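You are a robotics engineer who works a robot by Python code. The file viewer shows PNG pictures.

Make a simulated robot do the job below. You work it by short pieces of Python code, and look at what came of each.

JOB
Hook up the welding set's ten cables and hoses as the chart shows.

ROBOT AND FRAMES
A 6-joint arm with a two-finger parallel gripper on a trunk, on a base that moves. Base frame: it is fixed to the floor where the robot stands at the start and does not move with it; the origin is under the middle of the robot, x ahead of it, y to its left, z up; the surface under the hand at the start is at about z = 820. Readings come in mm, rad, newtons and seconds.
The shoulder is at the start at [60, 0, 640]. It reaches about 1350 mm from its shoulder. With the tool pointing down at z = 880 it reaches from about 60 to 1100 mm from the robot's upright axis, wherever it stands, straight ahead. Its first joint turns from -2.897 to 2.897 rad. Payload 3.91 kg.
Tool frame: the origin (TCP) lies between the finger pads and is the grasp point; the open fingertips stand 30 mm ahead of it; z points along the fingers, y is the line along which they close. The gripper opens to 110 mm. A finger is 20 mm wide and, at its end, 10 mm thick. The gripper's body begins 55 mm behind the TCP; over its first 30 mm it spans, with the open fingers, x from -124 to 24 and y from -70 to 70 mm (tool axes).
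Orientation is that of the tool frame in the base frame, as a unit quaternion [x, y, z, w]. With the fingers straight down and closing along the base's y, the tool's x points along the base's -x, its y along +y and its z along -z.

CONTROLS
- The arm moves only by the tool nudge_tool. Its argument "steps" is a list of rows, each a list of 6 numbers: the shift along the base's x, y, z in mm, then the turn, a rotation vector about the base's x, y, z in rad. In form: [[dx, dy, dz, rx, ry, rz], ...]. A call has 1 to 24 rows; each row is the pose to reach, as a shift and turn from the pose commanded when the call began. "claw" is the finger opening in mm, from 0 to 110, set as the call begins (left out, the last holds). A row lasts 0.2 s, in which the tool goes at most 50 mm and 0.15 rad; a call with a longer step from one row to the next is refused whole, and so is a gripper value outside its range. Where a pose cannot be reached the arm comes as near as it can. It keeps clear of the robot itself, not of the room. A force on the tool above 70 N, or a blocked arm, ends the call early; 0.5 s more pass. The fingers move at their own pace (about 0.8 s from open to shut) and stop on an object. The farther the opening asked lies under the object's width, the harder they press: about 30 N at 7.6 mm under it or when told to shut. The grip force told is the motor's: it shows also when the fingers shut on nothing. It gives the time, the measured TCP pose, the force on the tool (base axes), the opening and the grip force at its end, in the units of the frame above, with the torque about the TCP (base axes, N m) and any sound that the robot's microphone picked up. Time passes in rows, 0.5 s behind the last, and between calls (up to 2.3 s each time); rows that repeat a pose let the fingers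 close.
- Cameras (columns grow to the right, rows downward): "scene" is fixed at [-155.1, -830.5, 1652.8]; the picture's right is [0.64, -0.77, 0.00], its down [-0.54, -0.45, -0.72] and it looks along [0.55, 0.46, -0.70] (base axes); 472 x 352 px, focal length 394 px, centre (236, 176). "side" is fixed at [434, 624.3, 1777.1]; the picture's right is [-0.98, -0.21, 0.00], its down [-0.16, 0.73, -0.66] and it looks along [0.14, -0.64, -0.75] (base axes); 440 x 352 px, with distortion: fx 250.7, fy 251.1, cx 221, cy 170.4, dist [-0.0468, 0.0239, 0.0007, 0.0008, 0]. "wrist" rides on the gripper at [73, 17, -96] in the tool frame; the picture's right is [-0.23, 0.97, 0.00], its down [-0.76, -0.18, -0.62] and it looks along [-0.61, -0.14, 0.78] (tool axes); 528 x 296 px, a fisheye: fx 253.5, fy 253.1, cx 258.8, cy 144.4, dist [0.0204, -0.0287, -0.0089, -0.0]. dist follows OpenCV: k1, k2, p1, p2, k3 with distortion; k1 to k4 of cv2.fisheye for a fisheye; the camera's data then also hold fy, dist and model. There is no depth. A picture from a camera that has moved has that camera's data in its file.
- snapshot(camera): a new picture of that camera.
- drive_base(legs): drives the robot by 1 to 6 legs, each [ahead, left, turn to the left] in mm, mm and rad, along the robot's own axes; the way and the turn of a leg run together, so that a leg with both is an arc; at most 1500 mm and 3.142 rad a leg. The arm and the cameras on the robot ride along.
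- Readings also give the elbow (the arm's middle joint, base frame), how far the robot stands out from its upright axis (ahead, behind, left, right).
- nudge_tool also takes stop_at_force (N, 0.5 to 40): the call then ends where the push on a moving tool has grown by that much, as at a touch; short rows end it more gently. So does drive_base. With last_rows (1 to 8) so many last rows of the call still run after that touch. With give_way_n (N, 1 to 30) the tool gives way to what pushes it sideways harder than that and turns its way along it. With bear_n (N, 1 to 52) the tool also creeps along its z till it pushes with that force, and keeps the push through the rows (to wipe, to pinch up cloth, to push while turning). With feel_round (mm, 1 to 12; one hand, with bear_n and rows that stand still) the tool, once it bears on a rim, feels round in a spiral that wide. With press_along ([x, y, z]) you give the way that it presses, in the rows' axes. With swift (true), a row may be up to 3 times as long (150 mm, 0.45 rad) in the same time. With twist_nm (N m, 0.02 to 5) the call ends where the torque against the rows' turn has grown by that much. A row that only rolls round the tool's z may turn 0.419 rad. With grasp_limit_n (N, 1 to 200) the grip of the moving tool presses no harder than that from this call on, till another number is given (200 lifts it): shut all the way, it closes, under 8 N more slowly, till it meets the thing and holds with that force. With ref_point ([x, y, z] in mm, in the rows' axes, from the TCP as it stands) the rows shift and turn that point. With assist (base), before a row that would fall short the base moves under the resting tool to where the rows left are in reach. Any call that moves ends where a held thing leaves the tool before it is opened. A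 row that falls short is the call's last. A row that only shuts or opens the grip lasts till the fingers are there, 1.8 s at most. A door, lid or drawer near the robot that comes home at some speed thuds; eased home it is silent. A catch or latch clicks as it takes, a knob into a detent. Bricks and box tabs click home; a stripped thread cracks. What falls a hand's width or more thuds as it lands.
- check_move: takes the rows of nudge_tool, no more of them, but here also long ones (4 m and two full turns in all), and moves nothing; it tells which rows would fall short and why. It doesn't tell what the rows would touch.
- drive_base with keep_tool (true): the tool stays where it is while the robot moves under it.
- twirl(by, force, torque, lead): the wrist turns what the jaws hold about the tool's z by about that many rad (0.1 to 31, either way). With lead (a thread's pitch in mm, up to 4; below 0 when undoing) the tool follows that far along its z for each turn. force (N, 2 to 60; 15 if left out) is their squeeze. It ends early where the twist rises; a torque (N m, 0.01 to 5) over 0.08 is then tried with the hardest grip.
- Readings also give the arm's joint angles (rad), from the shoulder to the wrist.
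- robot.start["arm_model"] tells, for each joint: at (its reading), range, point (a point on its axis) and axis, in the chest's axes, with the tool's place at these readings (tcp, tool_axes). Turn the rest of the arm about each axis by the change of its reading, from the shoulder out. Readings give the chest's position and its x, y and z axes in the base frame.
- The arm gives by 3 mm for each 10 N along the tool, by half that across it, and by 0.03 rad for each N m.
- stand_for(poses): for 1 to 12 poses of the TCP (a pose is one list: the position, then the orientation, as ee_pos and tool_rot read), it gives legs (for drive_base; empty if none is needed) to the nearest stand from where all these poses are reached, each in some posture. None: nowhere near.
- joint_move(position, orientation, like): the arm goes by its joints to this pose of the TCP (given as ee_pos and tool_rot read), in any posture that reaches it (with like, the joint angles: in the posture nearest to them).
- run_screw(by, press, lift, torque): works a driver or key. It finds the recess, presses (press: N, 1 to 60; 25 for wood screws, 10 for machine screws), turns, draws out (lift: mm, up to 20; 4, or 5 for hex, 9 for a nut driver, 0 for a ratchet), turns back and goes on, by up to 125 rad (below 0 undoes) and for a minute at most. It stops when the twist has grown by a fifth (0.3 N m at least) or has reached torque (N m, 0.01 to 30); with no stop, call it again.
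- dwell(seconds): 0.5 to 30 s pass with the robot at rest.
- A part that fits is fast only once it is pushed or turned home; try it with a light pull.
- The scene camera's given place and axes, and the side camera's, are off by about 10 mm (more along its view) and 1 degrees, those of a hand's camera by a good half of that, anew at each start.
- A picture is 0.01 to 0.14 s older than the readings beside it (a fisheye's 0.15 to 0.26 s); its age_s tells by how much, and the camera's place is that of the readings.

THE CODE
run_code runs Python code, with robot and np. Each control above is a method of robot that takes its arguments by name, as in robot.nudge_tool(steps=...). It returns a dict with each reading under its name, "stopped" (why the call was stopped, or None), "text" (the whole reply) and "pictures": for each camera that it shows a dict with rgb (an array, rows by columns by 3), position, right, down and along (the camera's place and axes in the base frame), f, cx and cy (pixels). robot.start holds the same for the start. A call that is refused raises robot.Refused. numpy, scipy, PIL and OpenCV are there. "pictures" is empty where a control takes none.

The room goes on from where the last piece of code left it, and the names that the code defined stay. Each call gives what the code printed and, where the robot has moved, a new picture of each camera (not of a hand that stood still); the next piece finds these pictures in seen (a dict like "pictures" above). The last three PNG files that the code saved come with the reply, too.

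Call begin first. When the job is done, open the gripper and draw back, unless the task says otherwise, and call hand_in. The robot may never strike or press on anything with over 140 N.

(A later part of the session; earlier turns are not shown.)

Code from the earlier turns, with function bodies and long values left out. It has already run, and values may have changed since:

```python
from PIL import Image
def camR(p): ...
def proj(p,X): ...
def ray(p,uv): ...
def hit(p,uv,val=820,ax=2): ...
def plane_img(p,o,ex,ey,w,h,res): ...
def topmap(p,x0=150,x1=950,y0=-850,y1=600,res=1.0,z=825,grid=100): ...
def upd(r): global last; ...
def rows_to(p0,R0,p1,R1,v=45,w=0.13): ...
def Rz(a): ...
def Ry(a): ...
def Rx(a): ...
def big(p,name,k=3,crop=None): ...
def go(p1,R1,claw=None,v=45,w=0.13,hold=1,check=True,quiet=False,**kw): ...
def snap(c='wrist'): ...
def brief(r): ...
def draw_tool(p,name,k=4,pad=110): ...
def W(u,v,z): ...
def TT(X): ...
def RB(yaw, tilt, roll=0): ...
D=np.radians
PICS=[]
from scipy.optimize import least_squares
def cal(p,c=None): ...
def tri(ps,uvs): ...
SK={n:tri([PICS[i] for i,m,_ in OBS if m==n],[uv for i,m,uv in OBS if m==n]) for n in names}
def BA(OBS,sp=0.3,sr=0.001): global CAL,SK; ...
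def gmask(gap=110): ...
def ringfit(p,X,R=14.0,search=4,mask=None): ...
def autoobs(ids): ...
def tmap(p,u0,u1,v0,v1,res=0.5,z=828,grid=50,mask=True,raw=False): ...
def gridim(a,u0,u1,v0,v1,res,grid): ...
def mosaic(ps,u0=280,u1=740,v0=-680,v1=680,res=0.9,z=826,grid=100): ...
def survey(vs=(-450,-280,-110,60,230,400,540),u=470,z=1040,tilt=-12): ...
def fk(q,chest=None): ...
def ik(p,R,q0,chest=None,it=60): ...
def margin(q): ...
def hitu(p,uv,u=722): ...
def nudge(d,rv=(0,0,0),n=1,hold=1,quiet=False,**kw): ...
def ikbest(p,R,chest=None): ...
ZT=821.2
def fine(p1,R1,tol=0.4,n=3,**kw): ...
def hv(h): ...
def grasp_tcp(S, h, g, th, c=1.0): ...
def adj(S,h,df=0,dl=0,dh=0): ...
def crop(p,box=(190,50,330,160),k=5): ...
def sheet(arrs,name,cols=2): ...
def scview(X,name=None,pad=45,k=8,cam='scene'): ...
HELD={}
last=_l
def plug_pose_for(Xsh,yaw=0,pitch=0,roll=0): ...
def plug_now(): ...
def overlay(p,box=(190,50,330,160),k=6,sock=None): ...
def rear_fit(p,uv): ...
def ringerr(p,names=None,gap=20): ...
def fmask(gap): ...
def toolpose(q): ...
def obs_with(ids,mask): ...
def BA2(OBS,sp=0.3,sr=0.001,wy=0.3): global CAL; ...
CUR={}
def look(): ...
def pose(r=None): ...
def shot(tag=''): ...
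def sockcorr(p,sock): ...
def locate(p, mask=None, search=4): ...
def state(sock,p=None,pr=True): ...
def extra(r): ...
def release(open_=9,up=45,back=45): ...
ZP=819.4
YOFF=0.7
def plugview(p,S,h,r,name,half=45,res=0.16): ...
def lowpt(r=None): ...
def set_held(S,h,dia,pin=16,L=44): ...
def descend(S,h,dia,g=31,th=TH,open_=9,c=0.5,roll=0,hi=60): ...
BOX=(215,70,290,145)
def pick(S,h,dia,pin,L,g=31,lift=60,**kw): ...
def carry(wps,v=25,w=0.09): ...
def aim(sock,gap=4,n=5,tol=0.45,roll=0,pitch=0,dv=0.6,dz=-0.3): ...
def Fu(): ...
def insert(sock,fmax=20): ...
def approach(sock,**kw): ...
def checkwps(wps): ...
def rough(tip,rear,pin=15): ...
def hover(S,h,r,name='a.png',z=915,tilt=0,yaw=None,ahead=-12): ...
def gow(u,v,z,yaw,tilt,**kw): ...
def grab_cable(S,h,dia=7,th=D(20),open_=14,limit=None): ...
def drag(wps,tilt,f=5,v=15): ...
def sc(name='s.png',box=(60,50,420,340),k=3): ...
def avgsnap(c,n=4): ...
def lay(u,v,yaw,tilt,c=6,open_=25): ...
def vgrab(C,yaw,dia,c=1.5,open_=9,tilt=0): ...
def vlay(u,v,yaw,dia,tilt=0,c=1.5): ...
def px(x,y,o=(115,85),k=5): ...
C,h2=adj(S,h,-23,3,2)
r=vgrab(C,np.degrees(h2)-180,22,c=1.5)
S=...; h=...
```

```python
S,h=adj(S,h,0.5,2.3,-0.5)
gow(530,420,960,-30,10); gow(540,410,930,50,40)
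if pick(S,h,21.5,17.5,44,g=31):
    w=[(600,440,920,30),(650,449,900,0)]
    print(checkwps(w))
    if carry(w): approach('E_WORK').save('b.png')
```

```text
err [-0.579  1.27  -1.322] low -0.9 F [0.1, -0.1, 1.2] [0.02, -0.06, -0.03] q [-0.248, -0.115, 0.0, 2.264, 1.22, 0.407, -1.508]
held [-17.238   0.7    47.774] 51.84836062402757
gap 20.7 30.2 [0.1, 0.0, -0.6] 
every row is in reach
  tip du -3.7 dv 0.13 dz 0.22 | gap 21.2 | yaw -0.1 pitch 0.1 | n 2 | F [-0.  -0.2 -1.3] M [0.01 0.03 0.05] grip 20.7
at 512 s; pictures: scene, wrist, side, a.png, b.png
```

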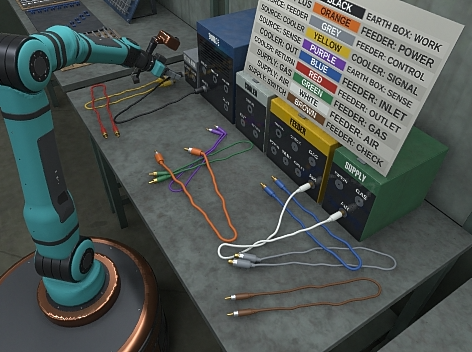

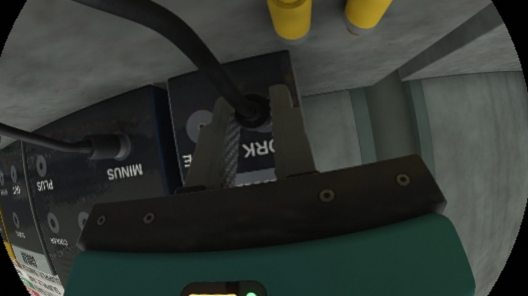

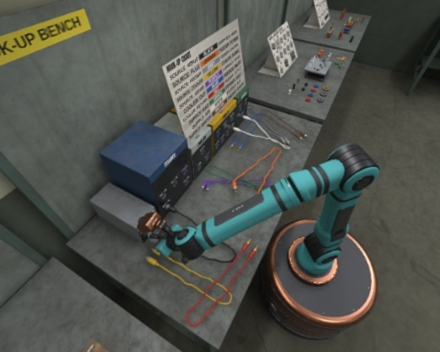

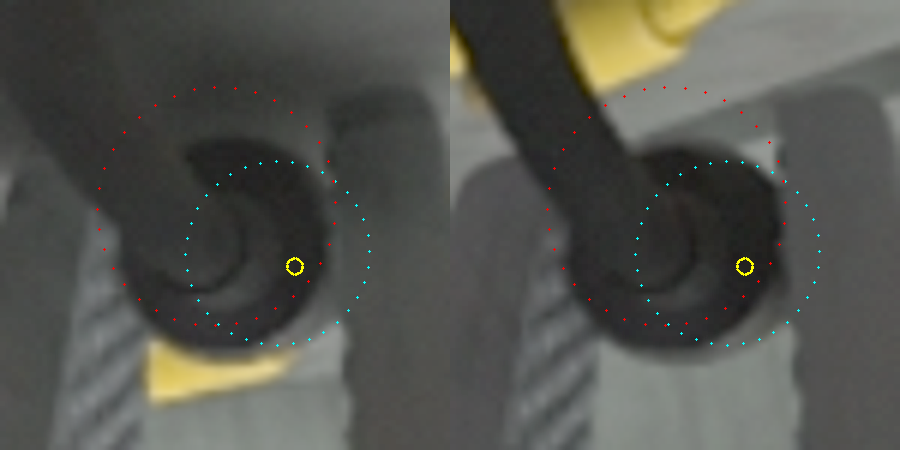

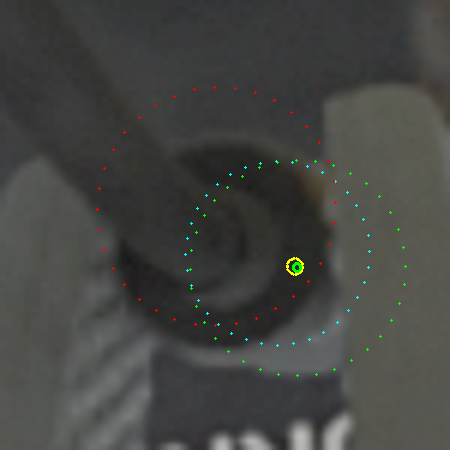

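```python
carry([(640,440,890,10),(590,420,860,25)])
P,R=plug_pose_for(W(590,420,ZP+HELD['dia']/2),D(25))
go(P+[0,0,10],R,v=8,quiet=True); r=go(P-[0,0,1],R,v=1.2,quiet=True,stop_at_force=3); print('low',lowpt()[2]-ZT)
p1=shot('x')
nudge([0,0,0],hold=4,claw=30,quiet=True); p2=shot('x')
sheet([overlay(p1,BOX,6),overlay(p2,BOX,6)],'a.png')
```

```text
t 518.4 pos [639.9, 218.2, 846.2] F [-0.8, 0.6, 0.8] M [0.05, -0.05, 0.01] gap 20.7 29.9 stop stopped in row 11: the force on the tool changed by as much as was asked; the commanded pose now lies on the row's line, as far along as the tool got q [-0.44 -0.12  0.    2.27 -1.19  0.26  1.37]
   >> stopped in row 11: the force on the tool changed by as much as was asked; the commanded pose now lies on the row's line, as far along as the tool got
low -0.6181161361765817
at 521 s; pictures: scene, wrist, side, a.png
```

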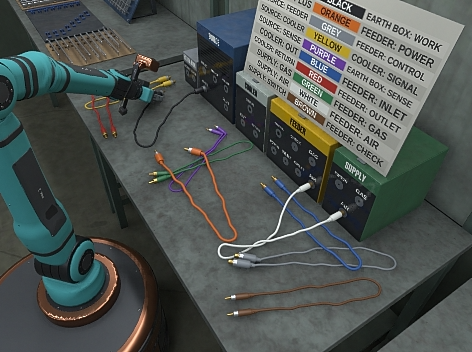

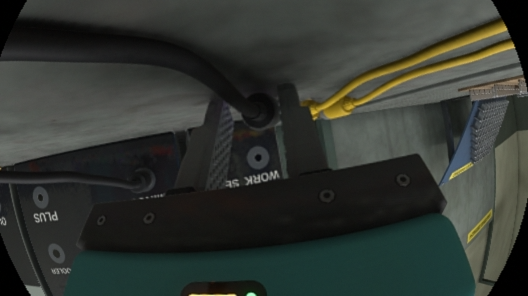

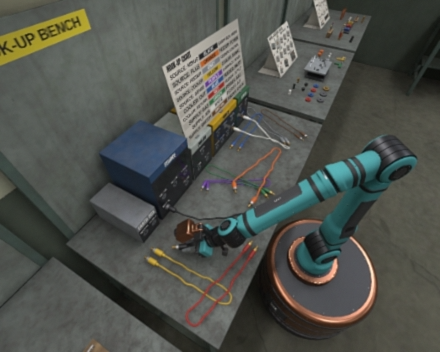

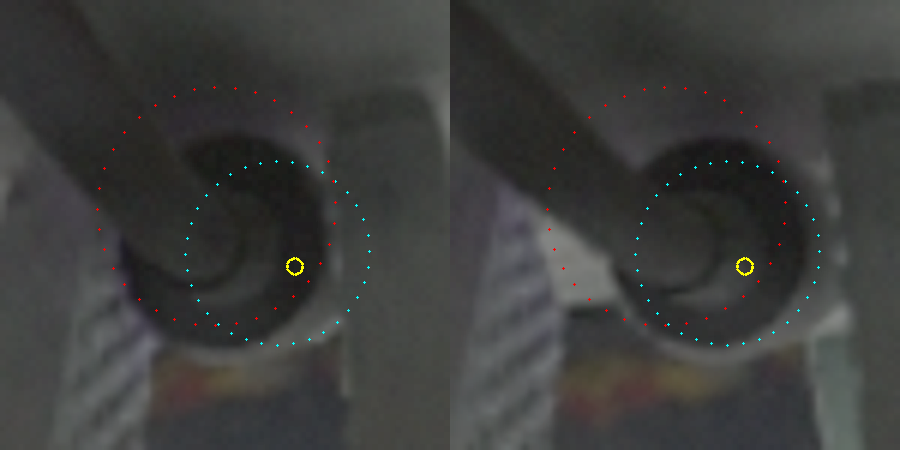

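```python
nudge([0,0,0],hold=5,claw=0,quiet=True); p1=shot('g'); L,n,c=locate(p1,mask=fmask(20)); print(n,c,'low',min((L['tp']+L['tR']@np.array([10,y,30]))[2] for y in(-8,8)))
sh=L['tp']+L['tR']@HELD['sh']; print('model shoulder height above resting',sh[2]-ZP-HELD['dia']/2)
Image.fromarray(crop(p1,BOX,8)).save('a.png')
```

```text
2 [-0.954 -0.353 -0.171 -0.001  0.001 -0.   ] low 819.9610513180317
model shoulder height above resting 0.48634814789181746
at 523 s; pictures: scene, wrist, side, a.png
```

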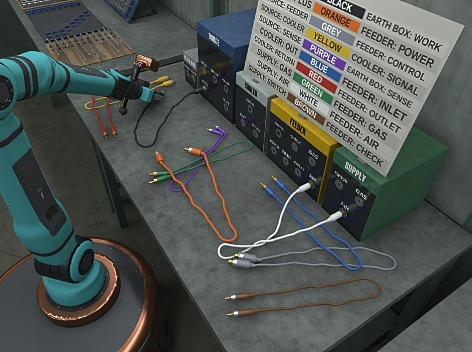

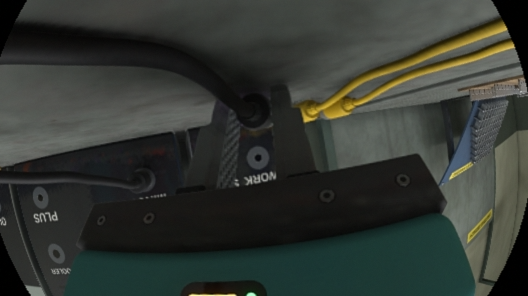

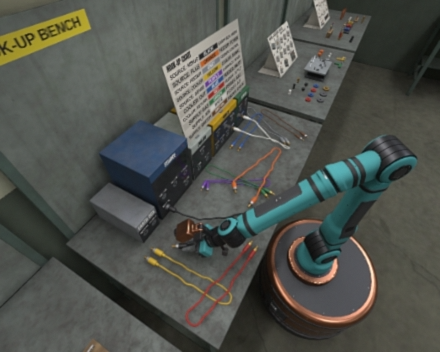

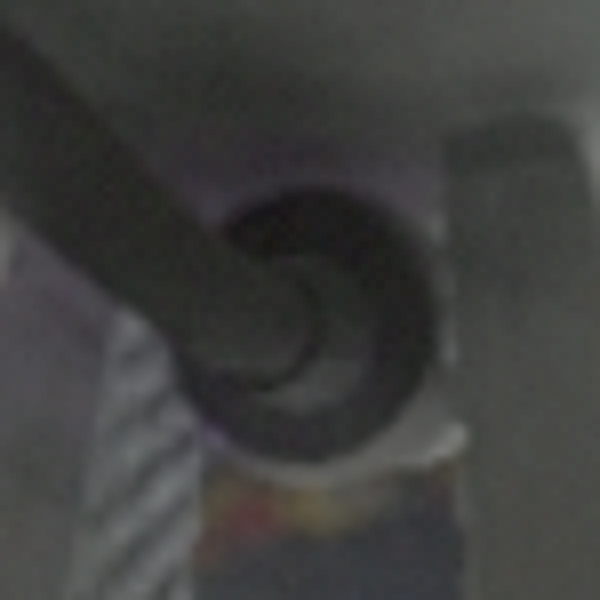

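```python
def refit(p,rear,front,k,dz0=0,sdz=1.0):
    q=cal(p); t,R=p['tp'],p['tR']; B=np.array(BOX[:2])
    ru=np.array(rear)/k-.5+B; fu=[np.array(f)/k-.5+B for f in front]
    ax0=HELD['ax'].copy(); up0=np.array([-ax0[2],0,ax0[0]]); sh0=HELD['sh'].copy()
    def mk(x):
        ax=ax0*np.cos(x[1])+up0*np.sin(x[1]); return sh0+up0*x[0]+np.array([0,x[2],0]),ax
    def f(x):
        sh,ax=mk(x); r=list((proj(q,t+R@(sh-ax*HELD['L']))[0]-ru)/0.4)
        o=R.T@(q['position']-t)
        for u in fu:
            d=R.T@ray(q,u)[0]; X=o+d*((sh-o)@ax)/(d@ax); r.append((np.linalg.norm(X-sh)-HELD['dia']/2)/0.4)
        return r+[(x[0]-dz0)/sdz,x[2]/0.4]
    o=least_squares(f,[0,0,0],x_scale=[1,.02,1]); HELD['sh'],HELD['ax']=mk(o.x)
    print('shoulder up',round(o.x[0],2),'pitch',round(np.degrees(o.x[1]),1),'y',round(o.x[2],2),'res',np.round(o.fun,1))
refit(p1,(300,323),[(415,467),(462,447)],8,dz0=-0.3)
o1=overlay(p1,BOX,6)
nudge([0,0,50],n=4,quiet=True)
if carry([(650,449,900,0)]): sheet([o1,approach('E_WORK')],'b.png')
```

```text
shoulder up 1.31 pitch -3.1 y 0.48 res [-0.4  0.1 -0.2  1.   1.6  1.2]
aim stopped
  tip du -10.1 dv 1.28 dz -0.06 | gap 27.6 | yaw 0.0 pitch 0.0 | n 1 | F [-1.2  0.1 -0.4] M [-0.    0.04 -0.01] grip 21.0
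at 530 s; pictures: scene, wrist, side, b.png
```

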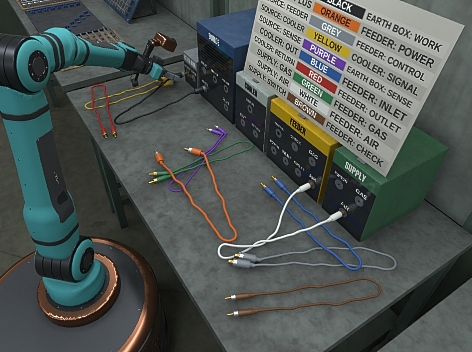

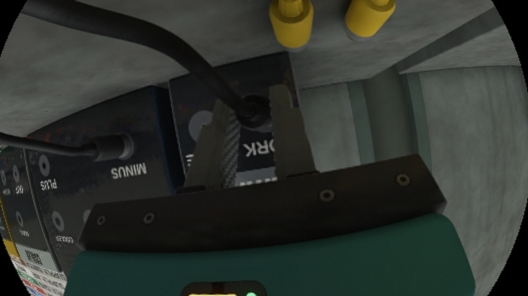

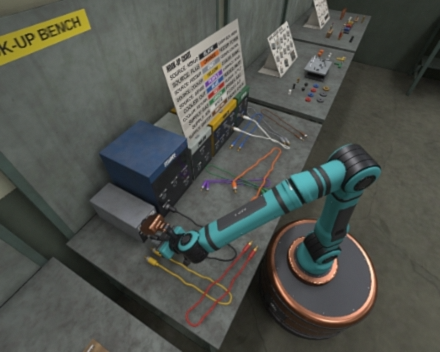

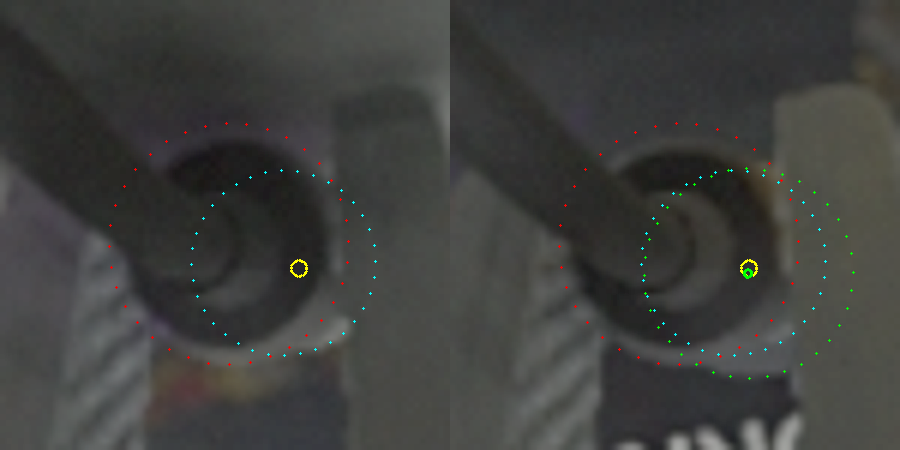

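```python
def aim(sock,gap=4,n=5,tol=0.45,roll=0,pitch=0,dv=0.6,dz=-0.3):
    for i in range(n):
        e,X,at=state(sock,shot('aim'),pr=False); L=CUR['loc']
        if np.hypot(e[1]-dv,e[2]-dz)<tol and abs(e[0]+gap)<1.5 and abs(at[1])<0.012 and abs(at[2]-np.sin(pitch))<0.012: break
        P,R=plug_pose_for(X+W(-gap,dv,dz)-HELD['pin']*W(np.cos(pitch),0,np.sin(pitch)),0,pitch,roll)
        rows=rows_to(L['tp'],L['tR'],P,R,3,0.03)[:22]
        upd(robot.nudge_tool(steps=rows+[rows[-1]],stop_at_force=7))
        if last['stopped']: print('aim stopped',TT(last['wrist_force']),TT(last['moment'])); break
    return state(sock,shot('aim'))
e,X,at=aim('E_WORK',dv=0.9)
if abs(e[0]+4)<2:
    ok=insert('E_WORK')
    if ok: release()
big(look(),'a.png',1.5)
```

```text
aim stopped [-1.503  0.789 -0.5  ] [0.02  0.038 0.04 ]
  tip du -10.1 dv 1.35 dz -0.66 | gap 27.6 | yaw 0.0 pitch 0.0 | n 1 | F [-1.8  0.3 -0.7] M [0.   0.02 0.05] grip 21.0
at 532 s; pictures: scene, wrist, side, a.png
```

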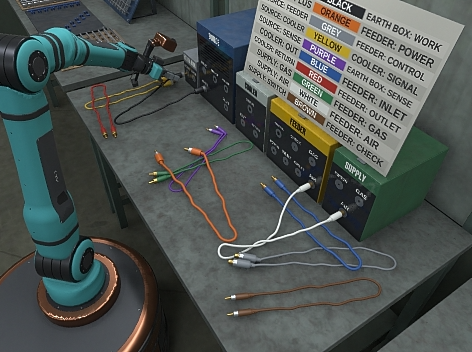

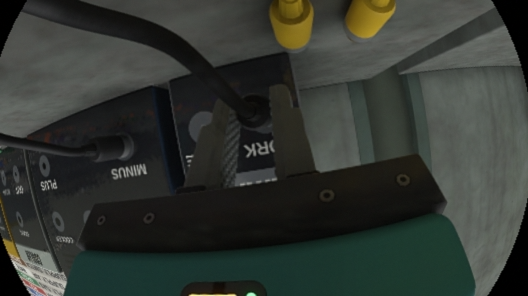

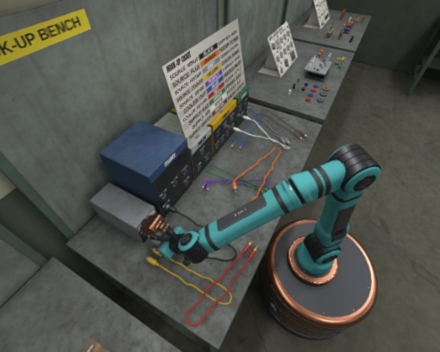

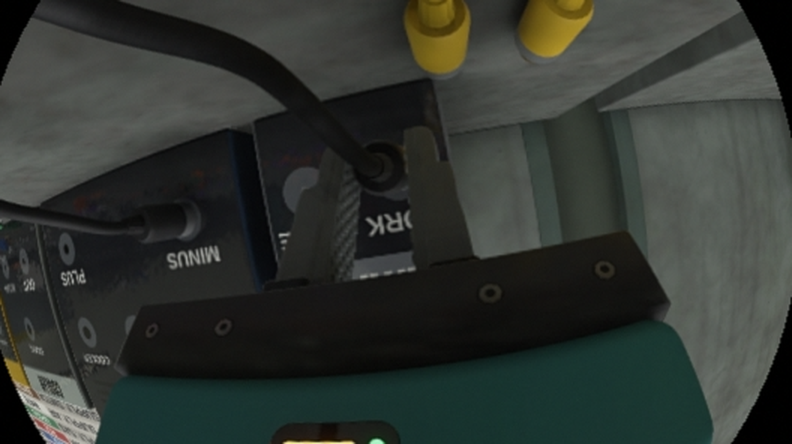

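```python
nudge(W(-10,0,0),n=2,quiet=True)
HELD['sh']=HELD['sh']+HELD['ax']*9.5; HELD['sh'][1]=YOFF
refit(p1,(300,323),[(415,467),(462,447)],8,dz0=-1,sdz=3)
print(HELD['sh'],np.degrees(np.arctan2(HELD['ax'][2],-HELD['ax'][0])))
e,X,at=aim('E_WORK',gap=5)
sheet([overlay(p1,BOX,6),overlay(CUR['loc'],BOX,6,'E_WORK')],'a.png')
```

```text
shoulder up 0.19 pitch 1.3 y -0.57 res [ 1.  -0.2 -0.7  0.9  0.4 -1.4]
[-23.887   0.129  54.628] 53.65343757846153
  tip du -4.4 dv 0.79 dz -1.19 | gap 21.9 | yaw -0.0 pitch 0.0 | n 1 | F [-0.3 -0.1 -0.7] M [-0.01  0.02 -0.02] grip 20.9
at 540 s; pictures: scene, wrist, side, a.png
```

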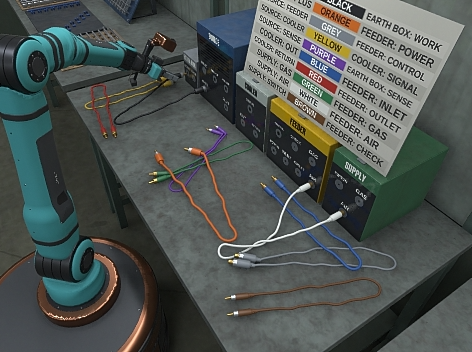

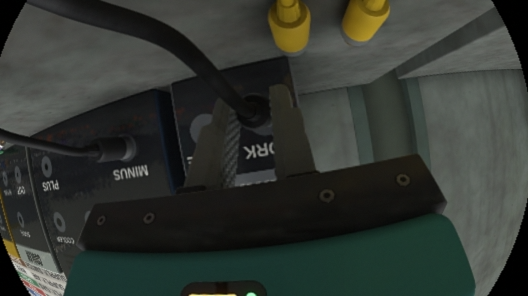

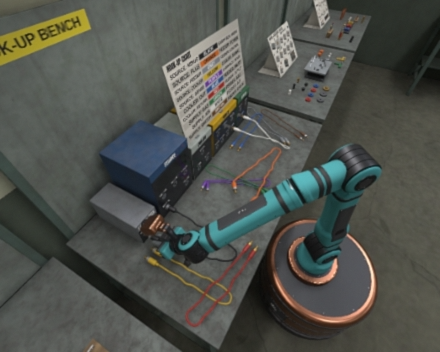

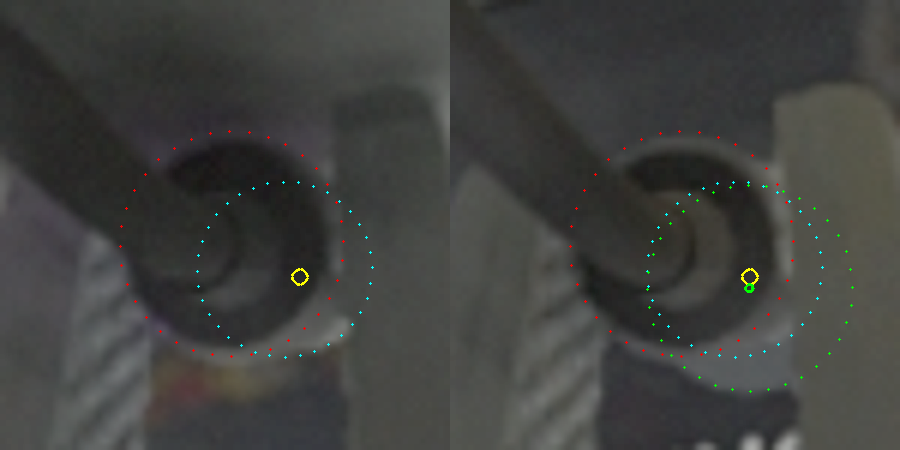

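```python
nudge(W(0,0,0.6),quiet=True)
ok=insert('E_WORK')
if ok: release()
big(look(),'a.png',1.5)
```

```text
tip du 0.0 dv 1.54 dz -0.90 | gap 17.5 | yaw -0.1 pitch -0.0 | n 1 | F [-1.8 -0.2 -0.7] M [-0.    0.1   0.01] grip 20.9 stopped in row 9: the force on the tool changed by as much as was asked; the commanded pose now lies on the ro
  tip du 0.0 dv 1.71 dz -0.21 | gap 17.5 | yaw 0.1 pitch -0.5 | n 1 | F [-13.3  -0.1  -1.6] M [-0.03  0.29  0.07] grip 20.6 
  tip du 0.4 dv 2.01 dz 0.32 | gap 17.1 | yaw 0.3 pitch -0.4 | n 1 | F [-19.5   1.4  -0. ] M [0.04 0.26 0.22] grip 20.6 
  tip du 1.1 dv 0.80 dz 0.39 | gap 16.4 | yaw 0.3 pitch -0.6 | n 1 | F [-23.7   1.   -0.3] M [0.04 0.34 0.2 ] grip 20.6 
NO SNAP
at 547 s; pictures: scene, wrist, side, a.png
```

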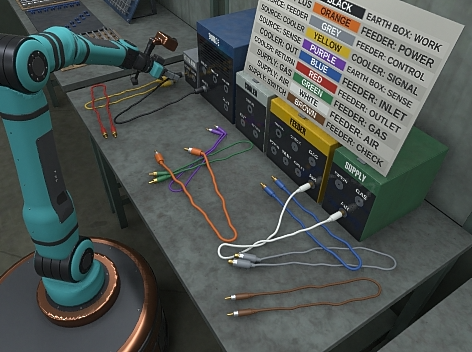

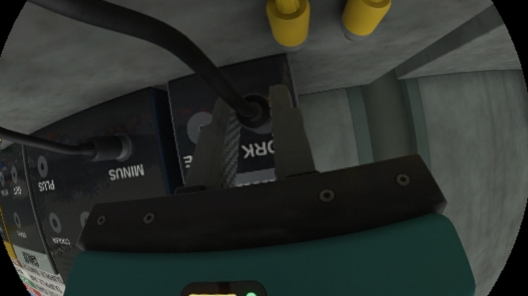

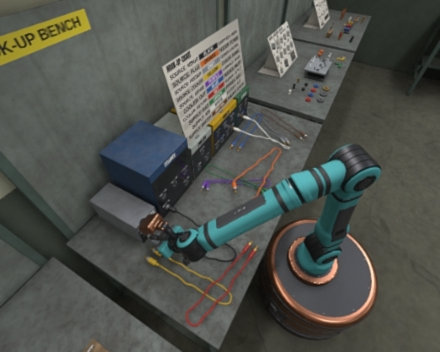

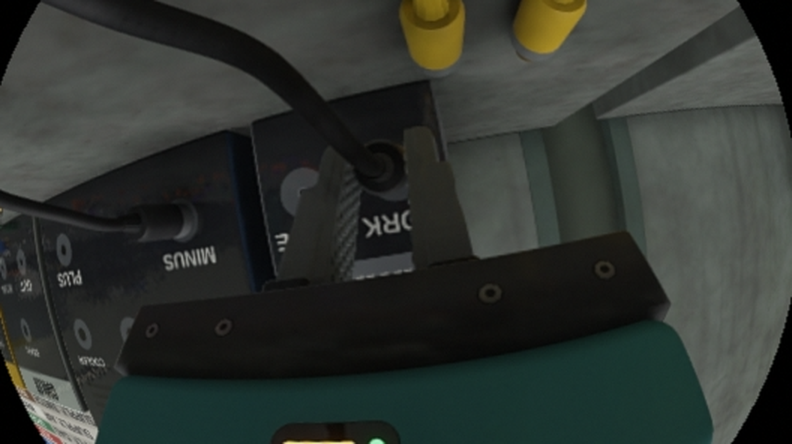

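```python
def insert(sock,fmax=20,face=3.0):
    snapd=False
    e,X,at=state(sock,pr=False)
    r=nudge(W(-e[0]+6,0,0),n=10,hold=2,stop_at_force=6,quiet=True); e,X,at=state(sock); snapd|='snap' in extra(r)
    if e[0]<face:
        r=nudge(W(2.5,0,0),n=3,hold=3,quiet=True); e,X,at=state(sock)
        if e[0]<face:
            print('BLOCKED at face'); nudge(W(-4+Fu()/3.3,0,0),n=2,quiet=True); return False
    for i in range(14):
        gap=HELD['pin']-e[0]
        step=float(np.clip(gap+1,1.5,5)) if Fu()>-9 else 1.5
        r=nudge(W(step,0,0),n=3,hold=2,stop_at_force=14,quiet=True); e,X,at=state(sock); snapd|='snap' in extra(r)
        if snapd and Fu()<-12.5 or Fu()<-fmax: break
    if not snapd: print('NO SNAP'); return False
    return pulltest(sock,e[0])
def pulltest(sock,e0):
    r=nudge(W((Fu()-0)/3.3,0,0),n=3,hold=2,quiet=True)
    for i in range(6):
        if Fu()>3.5: break
        r=nudge(W(-1.0,0,0),hold=2,quiet=True)
    e,X,at=state(sock); ok=abs(e[0]-e0)<0.9 and Fu()>3
    print('SEATED' if ok else 'CHECK',sock,'pull',round(Fu(),1),'moved',round(e[0]-e0,2)); return ok
nudge(W(-12,0,0),n=4,quiet=True)
e,X,at=aim('E_WORK',gap=4,dv=-1.3,dz=0)
overlay(CUR['loc'],BOX,6,'E_WORK').save('b.png')
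ok=insert('E_WORK')
if ok: release()
```

```text
tip du -4.0 dv -1.12 dz -0.46 | gap 21.5 | yaw -0.0 pitch 0.1 | n 2 | F [ 0.2 -0.2 -0.6] M [ 0.    0.   -0.02] grip 20.6 
  tip du 0.2 dv 0.12 dz -0.70 | gap 17.3 | yaw 0.0 pitch 0.2 | n 1 | F [-1.2  0.2 -1.3] M [-0.01  0.03  0.03] grip 20.5 stopped in row 8: the force on the tool changed by as much as was asked; the commanded pose now lies on the ro
  tip du -0.2 dv 0.23 dz -0.91 | gap 17.7 | yaw 0.1 pitch -0.3 | n 2 | F [-7.3 -0.3 -1.2] M [-0.04  0.17 -0.03] grip 20.5 
BLOCKED at face
at 559 s; pictures: scene, wrist, side, b.png
```

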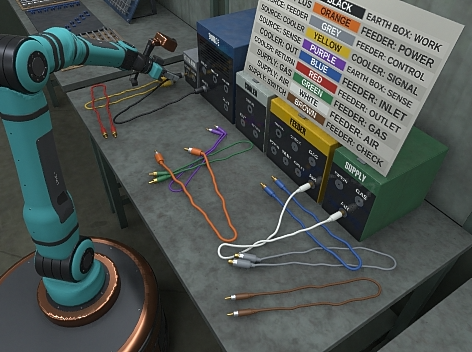

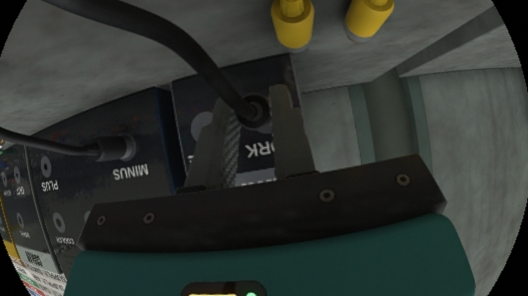

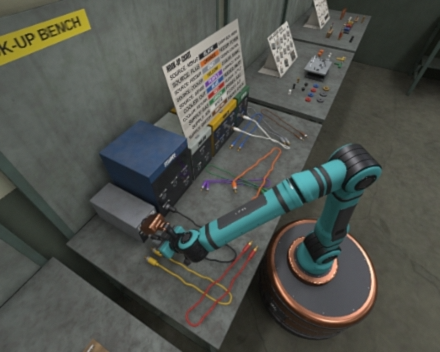

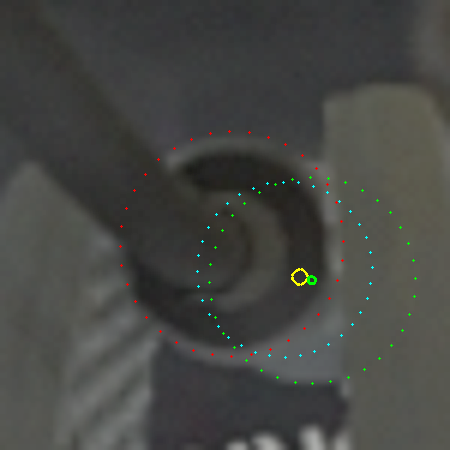

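```python
nudge(W(2,0,0),quiet=True)
def feel(sock,w=6,bear=8):
    r=upd(robot.nudge_tool(steps=[[0]*6]*3,bear_n=bear,feel_round=w,press_along=list(W(1,0,0))))
    print([l for l in r['text'].split('\n')[12:]]); return state(sock)
feel('E_WORK')
overlay(CUR['loc'],BOX,6,'E_WORK').save('b.png')
```

```text
['robot x, y, heading: [-0.3, -0.9, 0.0]', 'stands out: [808.0, 305.0, 344.0, 305.0]', 'chest position: [62.0, -0.1, 639.7]', 'chest axes: [[1.0, -0.0003, -0.0031], [0.0003, 1.0, -0.0012], [0.0031, 0.0012, 1.0]]', 'stopped in row 3: it sank and bears again, or is held from two sides; the commanded pose is now the measured one']
  tip du 12.3 dv 0.39 dz 2.92 | gap 5.2 | yaw 0.0 pitch 0.2 | n 1 | F [-6.  -0.1 -0.2] M [ 0.04 -0.03  0.02] grip 20.4 the tool went since the first touch: [11.0, -2.5, 3.4] | stopped in row 3: it sank and bears again, or is held from two sides; the commanded pose is now the measured o
at 565 s; pictures: scene, wrist, side, b.png
```

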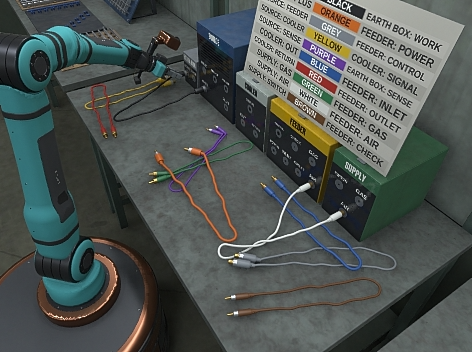

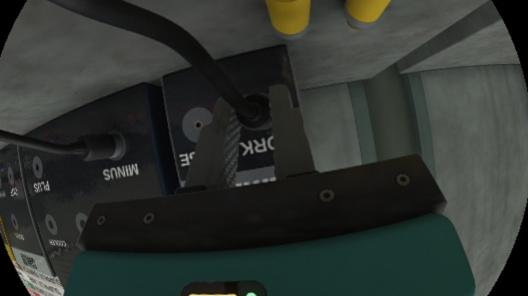

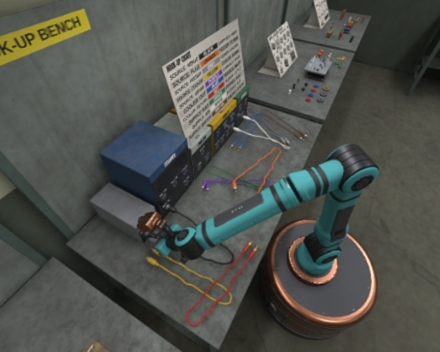

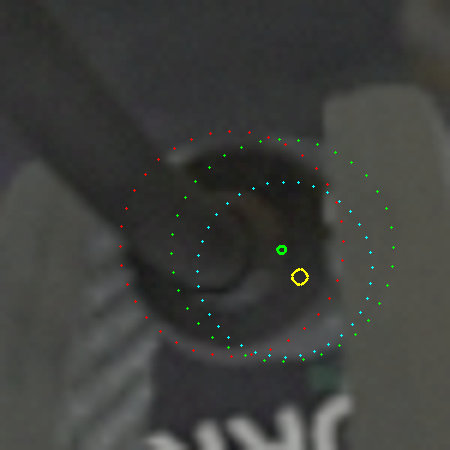

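```python
def seat(sock,fmax=20):
    snapd=False; e,X,at=state(sock,pr=False)
    for i in range(14):
        gap=HELD['pin']-e[0]
        step=float(np.clip(gap+1,1.5,4)) if Fu()>-9 else 1.5
        r=nudge(W(step,0,0),n=3,hold=2,stop_at_force=14,quiet=True); e,X,at=state(sock); snapd|='snap' in extra(r)
        if snapd and Fu()<-12.5 or Fu()<-fmax: break
    if not snapd: print('NO SNAP'); return False
    return pulltest(sock,e[0])
ok=seat('E_WORK')
if ok:
    release(); big(look(),'a.png',1.5)
    gow(560,400,1040,0,20,claw=110)
    ps=[]
    for u,v in [(480,300),(570,100),(450,60),(500,-120)]:
        gow(u,v,1010,0,-3); ps.append(shot('x'))
    mosaic(ps,310,730,-330,480,0.6,grid=50).save('m.png')
```

```text
tip du 11.3 dv 0.71 dz 2.98 | gap 6.2 | yaw 0.1 pitch -0.3 | n 1 | F [-13.4  -0.7  -2.5] M [-0.01  0.21  0.  ] grip 20.4 
  tip du 11.7 dv 0.49 dz 3.24 | gap 5.8 | yaw 0.0 pitch -0.2 | n 2 | F [-17.8  -1.4  -1.4] M [-0.03  0.2  -0.09] grip 20.4 
  tip du 12.6 dv 0.47 dz 2.59 | gap 4.9 | yaw 0.1 pitch -0.4 | n 1 | F [-19.8  -1.   -3.6] M [-0.01  0.31 -0.06] grip 20.4 
  tip du 13.3 dv 0.96 dz 2.91 | gap 4.2 | yaw 0.0 pitch -0.6 | n 1 | F [-23.3  -1.1  -4.4] M [-0.01  0.41 -0.13] grip 20.6 
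NO SNAP
at 570 s; pictures: scene, wrist, side
```

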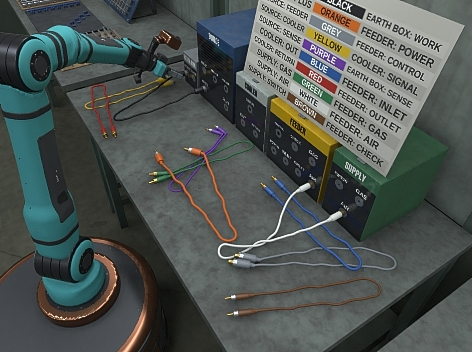

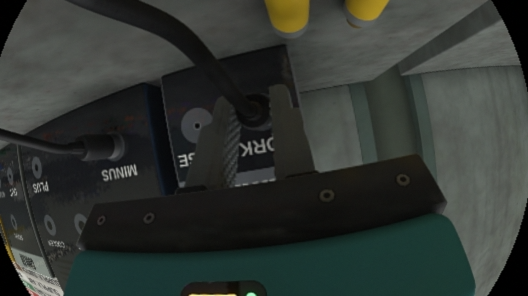

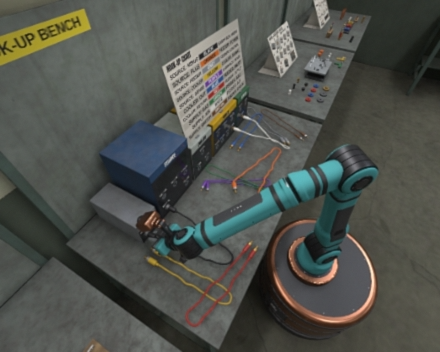

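```python
nudge(W(-5,0,0),n=3,quiet=True); state('E_WORK')
def pivot(sock,pitch=0,yaw=0,depth=5):
    L=CUR['loc']; ref=SK[sock]+W(depth,0,0)-L['tp']
    rv=W(0,-1,0)*D(pitch)+np.array([0,0,D(yaw)])
    return nudge([0,0,0],rv,n=3,hold=2,quiet=True,ref_point=list(ref))
pivot('E_WORK',2.0); state('E_WORK')
pivot('E_WORK',1.2); state('E_WORK')
overlay(CUR['loc'],BOX,6,'E_WORK').save('b.png')
```

```text
tip du 14.0 dv 0.32 dz 2.91 | gap 3.5 | yaw 0.1 pitch -0.2 | n 1 | F [-6.   1.1 -2.5] M [-0.    0.1   0.02] grip 20.6 
  tip du 14.4 dv -0.32 dz 2.76 | gap 3.1 | yaw 0.1 pitch 2.1 | n 1 | F [-4.8 -1.4 -1.3] M [-0.    0.1  -0.06] grip 20.6 
  tip du 14.6 dv 0.29 dz 3.16 | gap 2.9 | yaw 0.1 pitch 3.4 | n 1 | F [-3.5 -0.2 -1.6] M [0.   0.09 0.01] grip 20.6
at 573 s; pictures: scene, wrist, side, b.png
```

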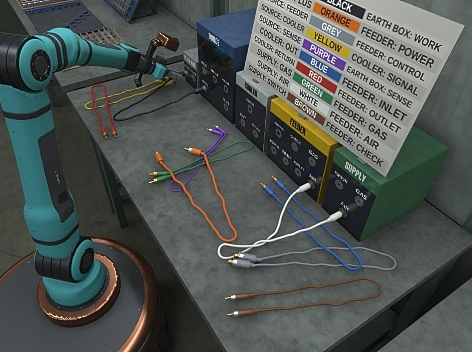

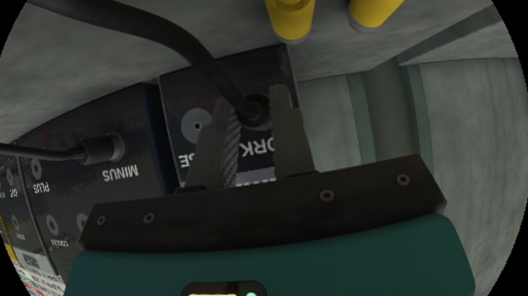

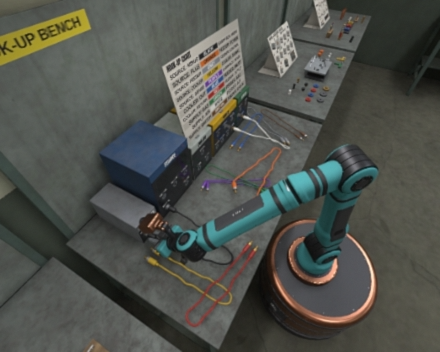

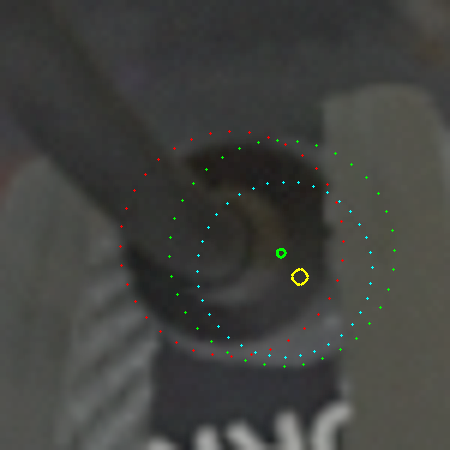

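```python
ok=seat('E_WORK',fmax=23)
if ok:
    release(); big(look(),'a.png',1.5)
    gow(560,400,1040,0,20,claw=110)
    ps=[]
    for u,v in [(480,300),(570,100),(450,60),(500,-120)]:
        gow(u,v,1010,0,-3); ps.append(shot('x'))
    mosaic(ps,310,730,-330,480,0.6,grid=50).save('m.png')
```

```text
tip du 14.5 dv 0.95 dz 3.15 | gap 3.0 | yaw 0.1 pitch 3.0 | n 1 | F [-12.5  -1.   -2.6] M [-0.02  0.3  -0.03] grip 20.6 
  tip du 17.3 dv 1.04 dz 3.82 | gap 0.2 | yaw 0.3 pitch 3.1 | n 1 | F [-10.1   0.6  -2.6] M [0.02 0.28 0.05] grip 20.6 heard: snap
  tip du 18.2 dv 0.76 dz 3.23 | gap -0.7 | yaw 0.2 pitch 3.3 | n 1 | F [-9.4  0.8 -0.6] M [0.03 0.14 0.09] grip 20.6 
  tip du 19.1 dv 0.27 dz 3.09 | gap -1.6 | yaw 0.2 pitch 3.0 | n 2 | F [-15.    0.1  -3.2] M [-0.    0.28  0.06] grip 20.6 
  tip du 18.6 dv 0.64 dz 3.36 | gap -1.1 | yaw 0.3 pitch 3.4 | n 2 | F [ 3.9  0.6 -1.3] M [0.05 0.05 0.08] grip 20.6 
SEATED E_WORK pull 3.9 moved -0.49
released  [-0.3, 0.2, -0.4]
at 594 s; pictures: scene, wrist, side, a.png, m.png
```

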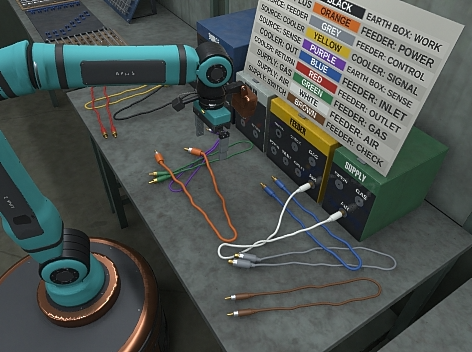

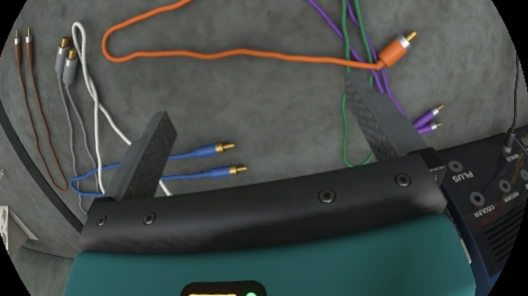

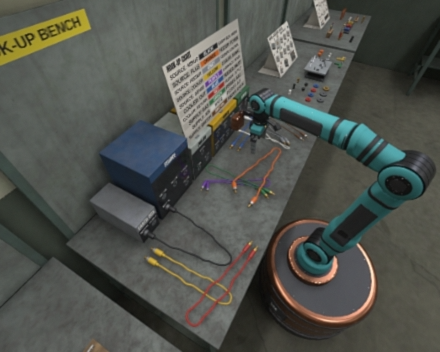

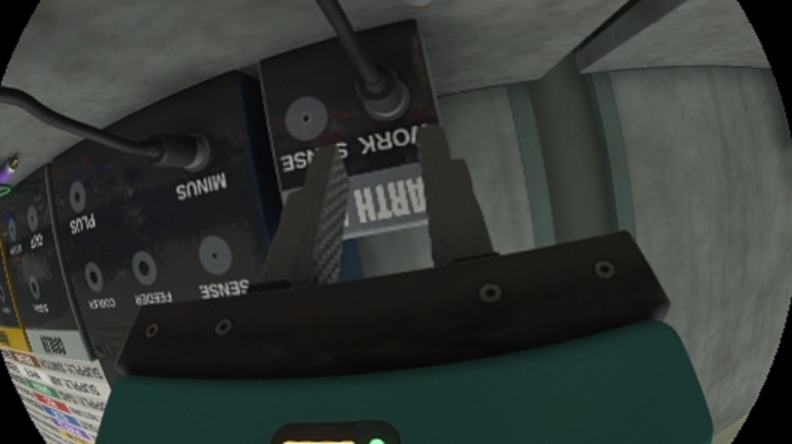

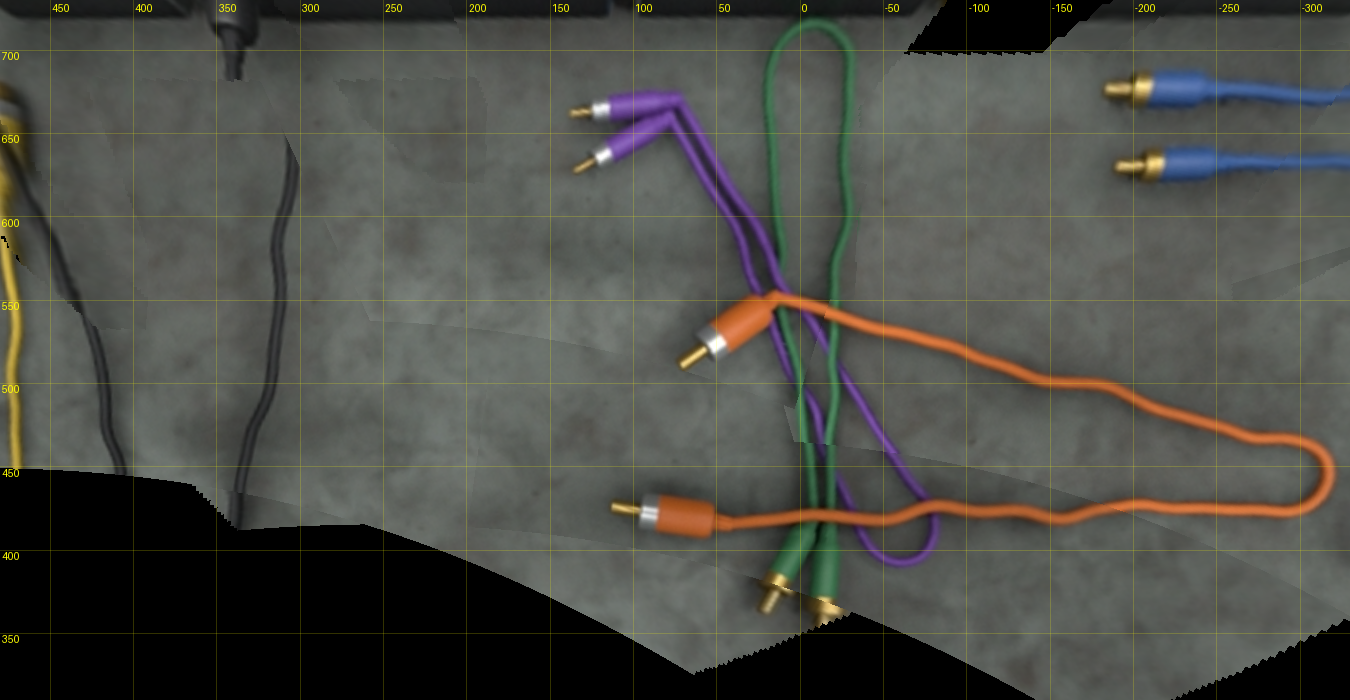

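```python
S=(522,55);h=D(126)
hover(S,h,12,'a.png',z=925,yaw=h-np.pi,ahead=22);
```

```text
at 597 s; pictures: scene, wrist, side, a.png
```

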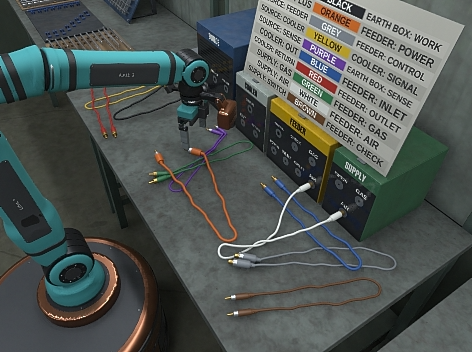

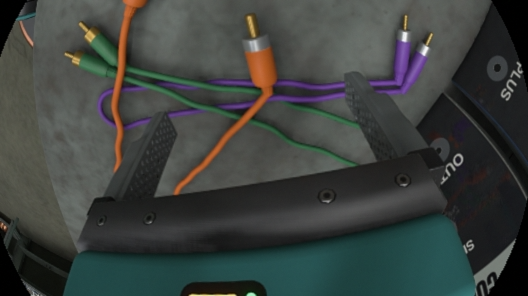

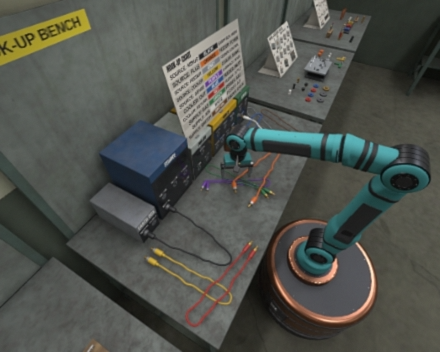

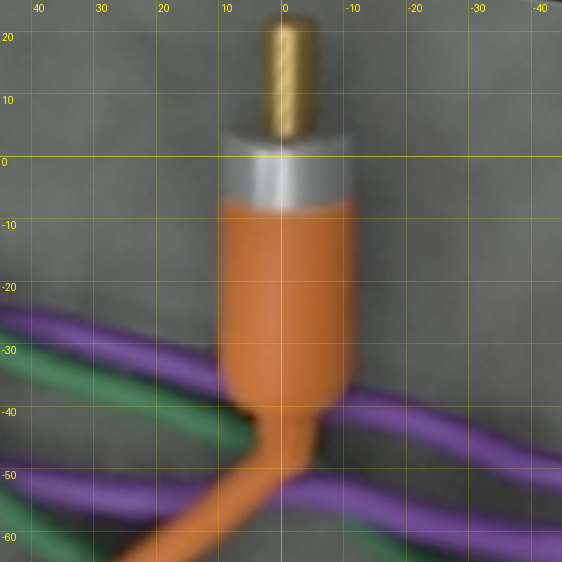

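```python
C,h2=adj(S,h,-13,-1,0)
r=vgrab(C,np.degrees(h2)-180,22,c=2.5)
if r['finger_gap']>17:
    ok=drag([(530,40,915,-55),(580,-30,920,-100),(610,-75,890,-125)],0,f=4,v=25)
    if ok:
        vlay(610,-75,-125,22,c=2.5)
        S,h=adj((610,-75),D(55),15,0)
        hover(S,h,11,'a.png',z=925,yaw=D(-125),ahead=22)
```

```text
low 2.4
gap 20.8 29.7 [-0.5, 0.2, 0.6]
(530, 40, 915) [ 0.138  0.567 -1.2  ] 20.8 
(580, -30, 920) [0.095 0.03  0.5  ] 20.8 
(610, -75, 890) [-0.013 -0.632 -0.4  ] 20.8 
low 3.3
at 621 s; pictures: scene, wrist, side, a.png
```

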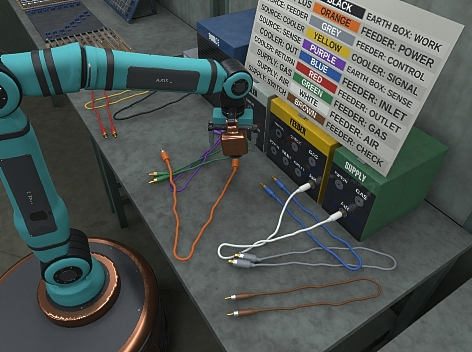

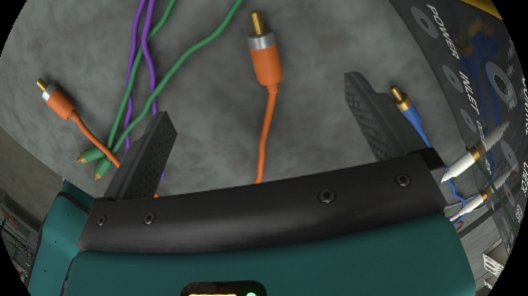

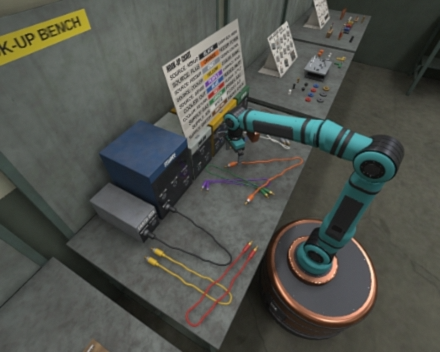

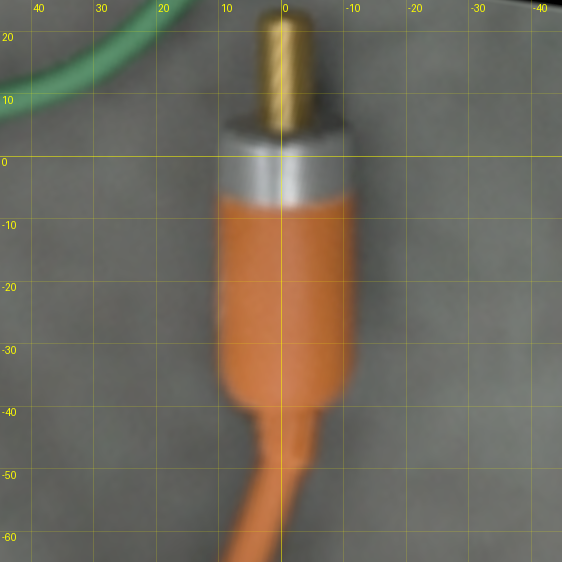

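```python
S,h=adj(S,h,4,-0.7,0)
gow(540,-80,960,-125,0); gow(540,-90,960,-30,15); gow(570,-100,940,50,45)
pick(S,h,21.5,17.5,44,g=30)
```

```text
err [-1.231  1.403  0.125] low 0.6 F [0.4, 0.0, 0.4] [-0.01, 0.01, 0.02] q [0.817, -0.04, 0.0, 2.183, 1.026, 1.161, -1.997]
held [-15.529   0.7    48.806] 51.84288430707114
gap 20.4 29.6 [-0.4, 0.1, -0.6]
at 639 s; pictures: scene, wrist, side, a.png
```

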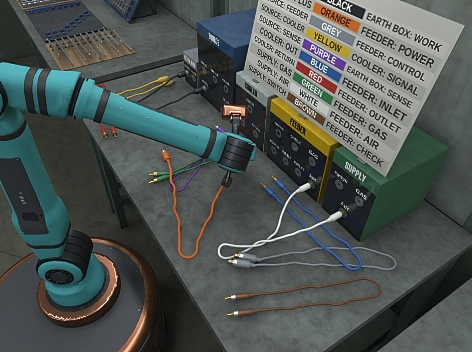

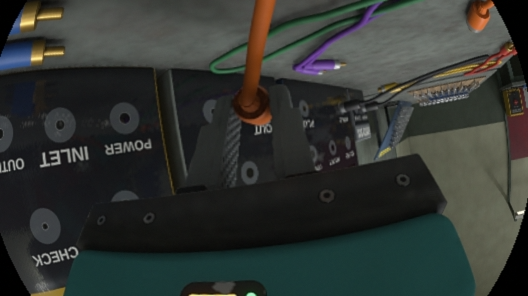

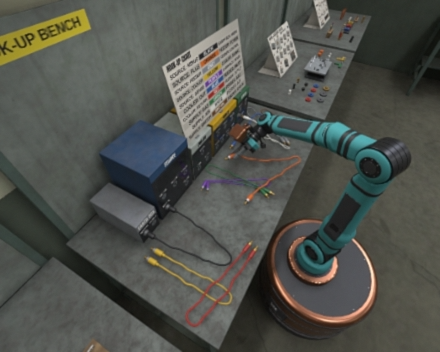

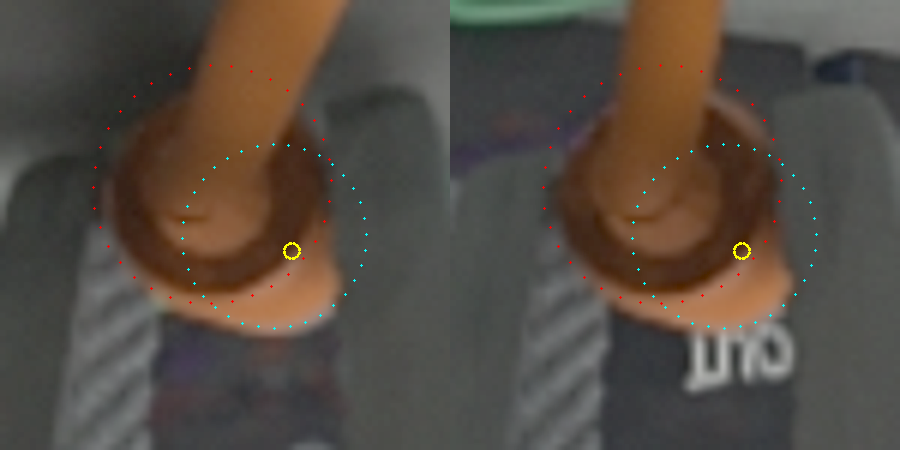

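```python
refit(PICS[-1],(215,189),[(280,335),(322,325)],6)
def finish(sock,wps,**kw):
    t=checkwps(wps)
    if not t.startswith('every'): print(t); return False
    if not carry(wps): return False
    o=approach(sock,**kw)
    e,X,at=state(sock,pr=False)
    if abs(e[0]+4)>2.5: o.save('b.png'); return False
    ok=insert(sock)
    o2=overlay(CUR['loc'],BOX,6,sock)
    if ok: release(); sheet([o,Image.fromarray(look()['rgb']).resize((803,450))],'b.png')
    else: sheet([o,o2],'b.png')
    return ok
finish('F_POWER',[(630,-100,900,25),(660,-123,890,0)])
```

```text
shoulder up 0.87 pitch -0.1 y 0.45 res [-0.5  0.1  0.1  0.3  0.9  1.1]
  tip du -3.9 dv 0.21 dz -0.41 | gap 21.4 | yaw -0.2 pitch -0.2 | n 5 | F [-0.  -0.2 -0.7] M [-0.03  0.01  0.01] grip 20.4 
  tip du -3.2 dv 0.46 dz -0.57 | gap 20.7 | yaw -0.1 pitch -0.2 | n 5 | F [-1.1  0.4  0.6] M [-0.   -0.03  0.02] grip 20.4 stopped in row 2: the force on the tool changed by as much as was asked; the commanded pose now lies on the ro
  tip du -2.4 dv 0.42 dz -0.07 | gap 19.9 | yaw -0.2 pitch -0.2 | n 5 | F [-0.7 -0.5  0.3] M [-0.01 -0.1  -0.01] grip 20.4 
BLOCKED at face
at 654 s; pictures: scene, wrist, side, b.png
```

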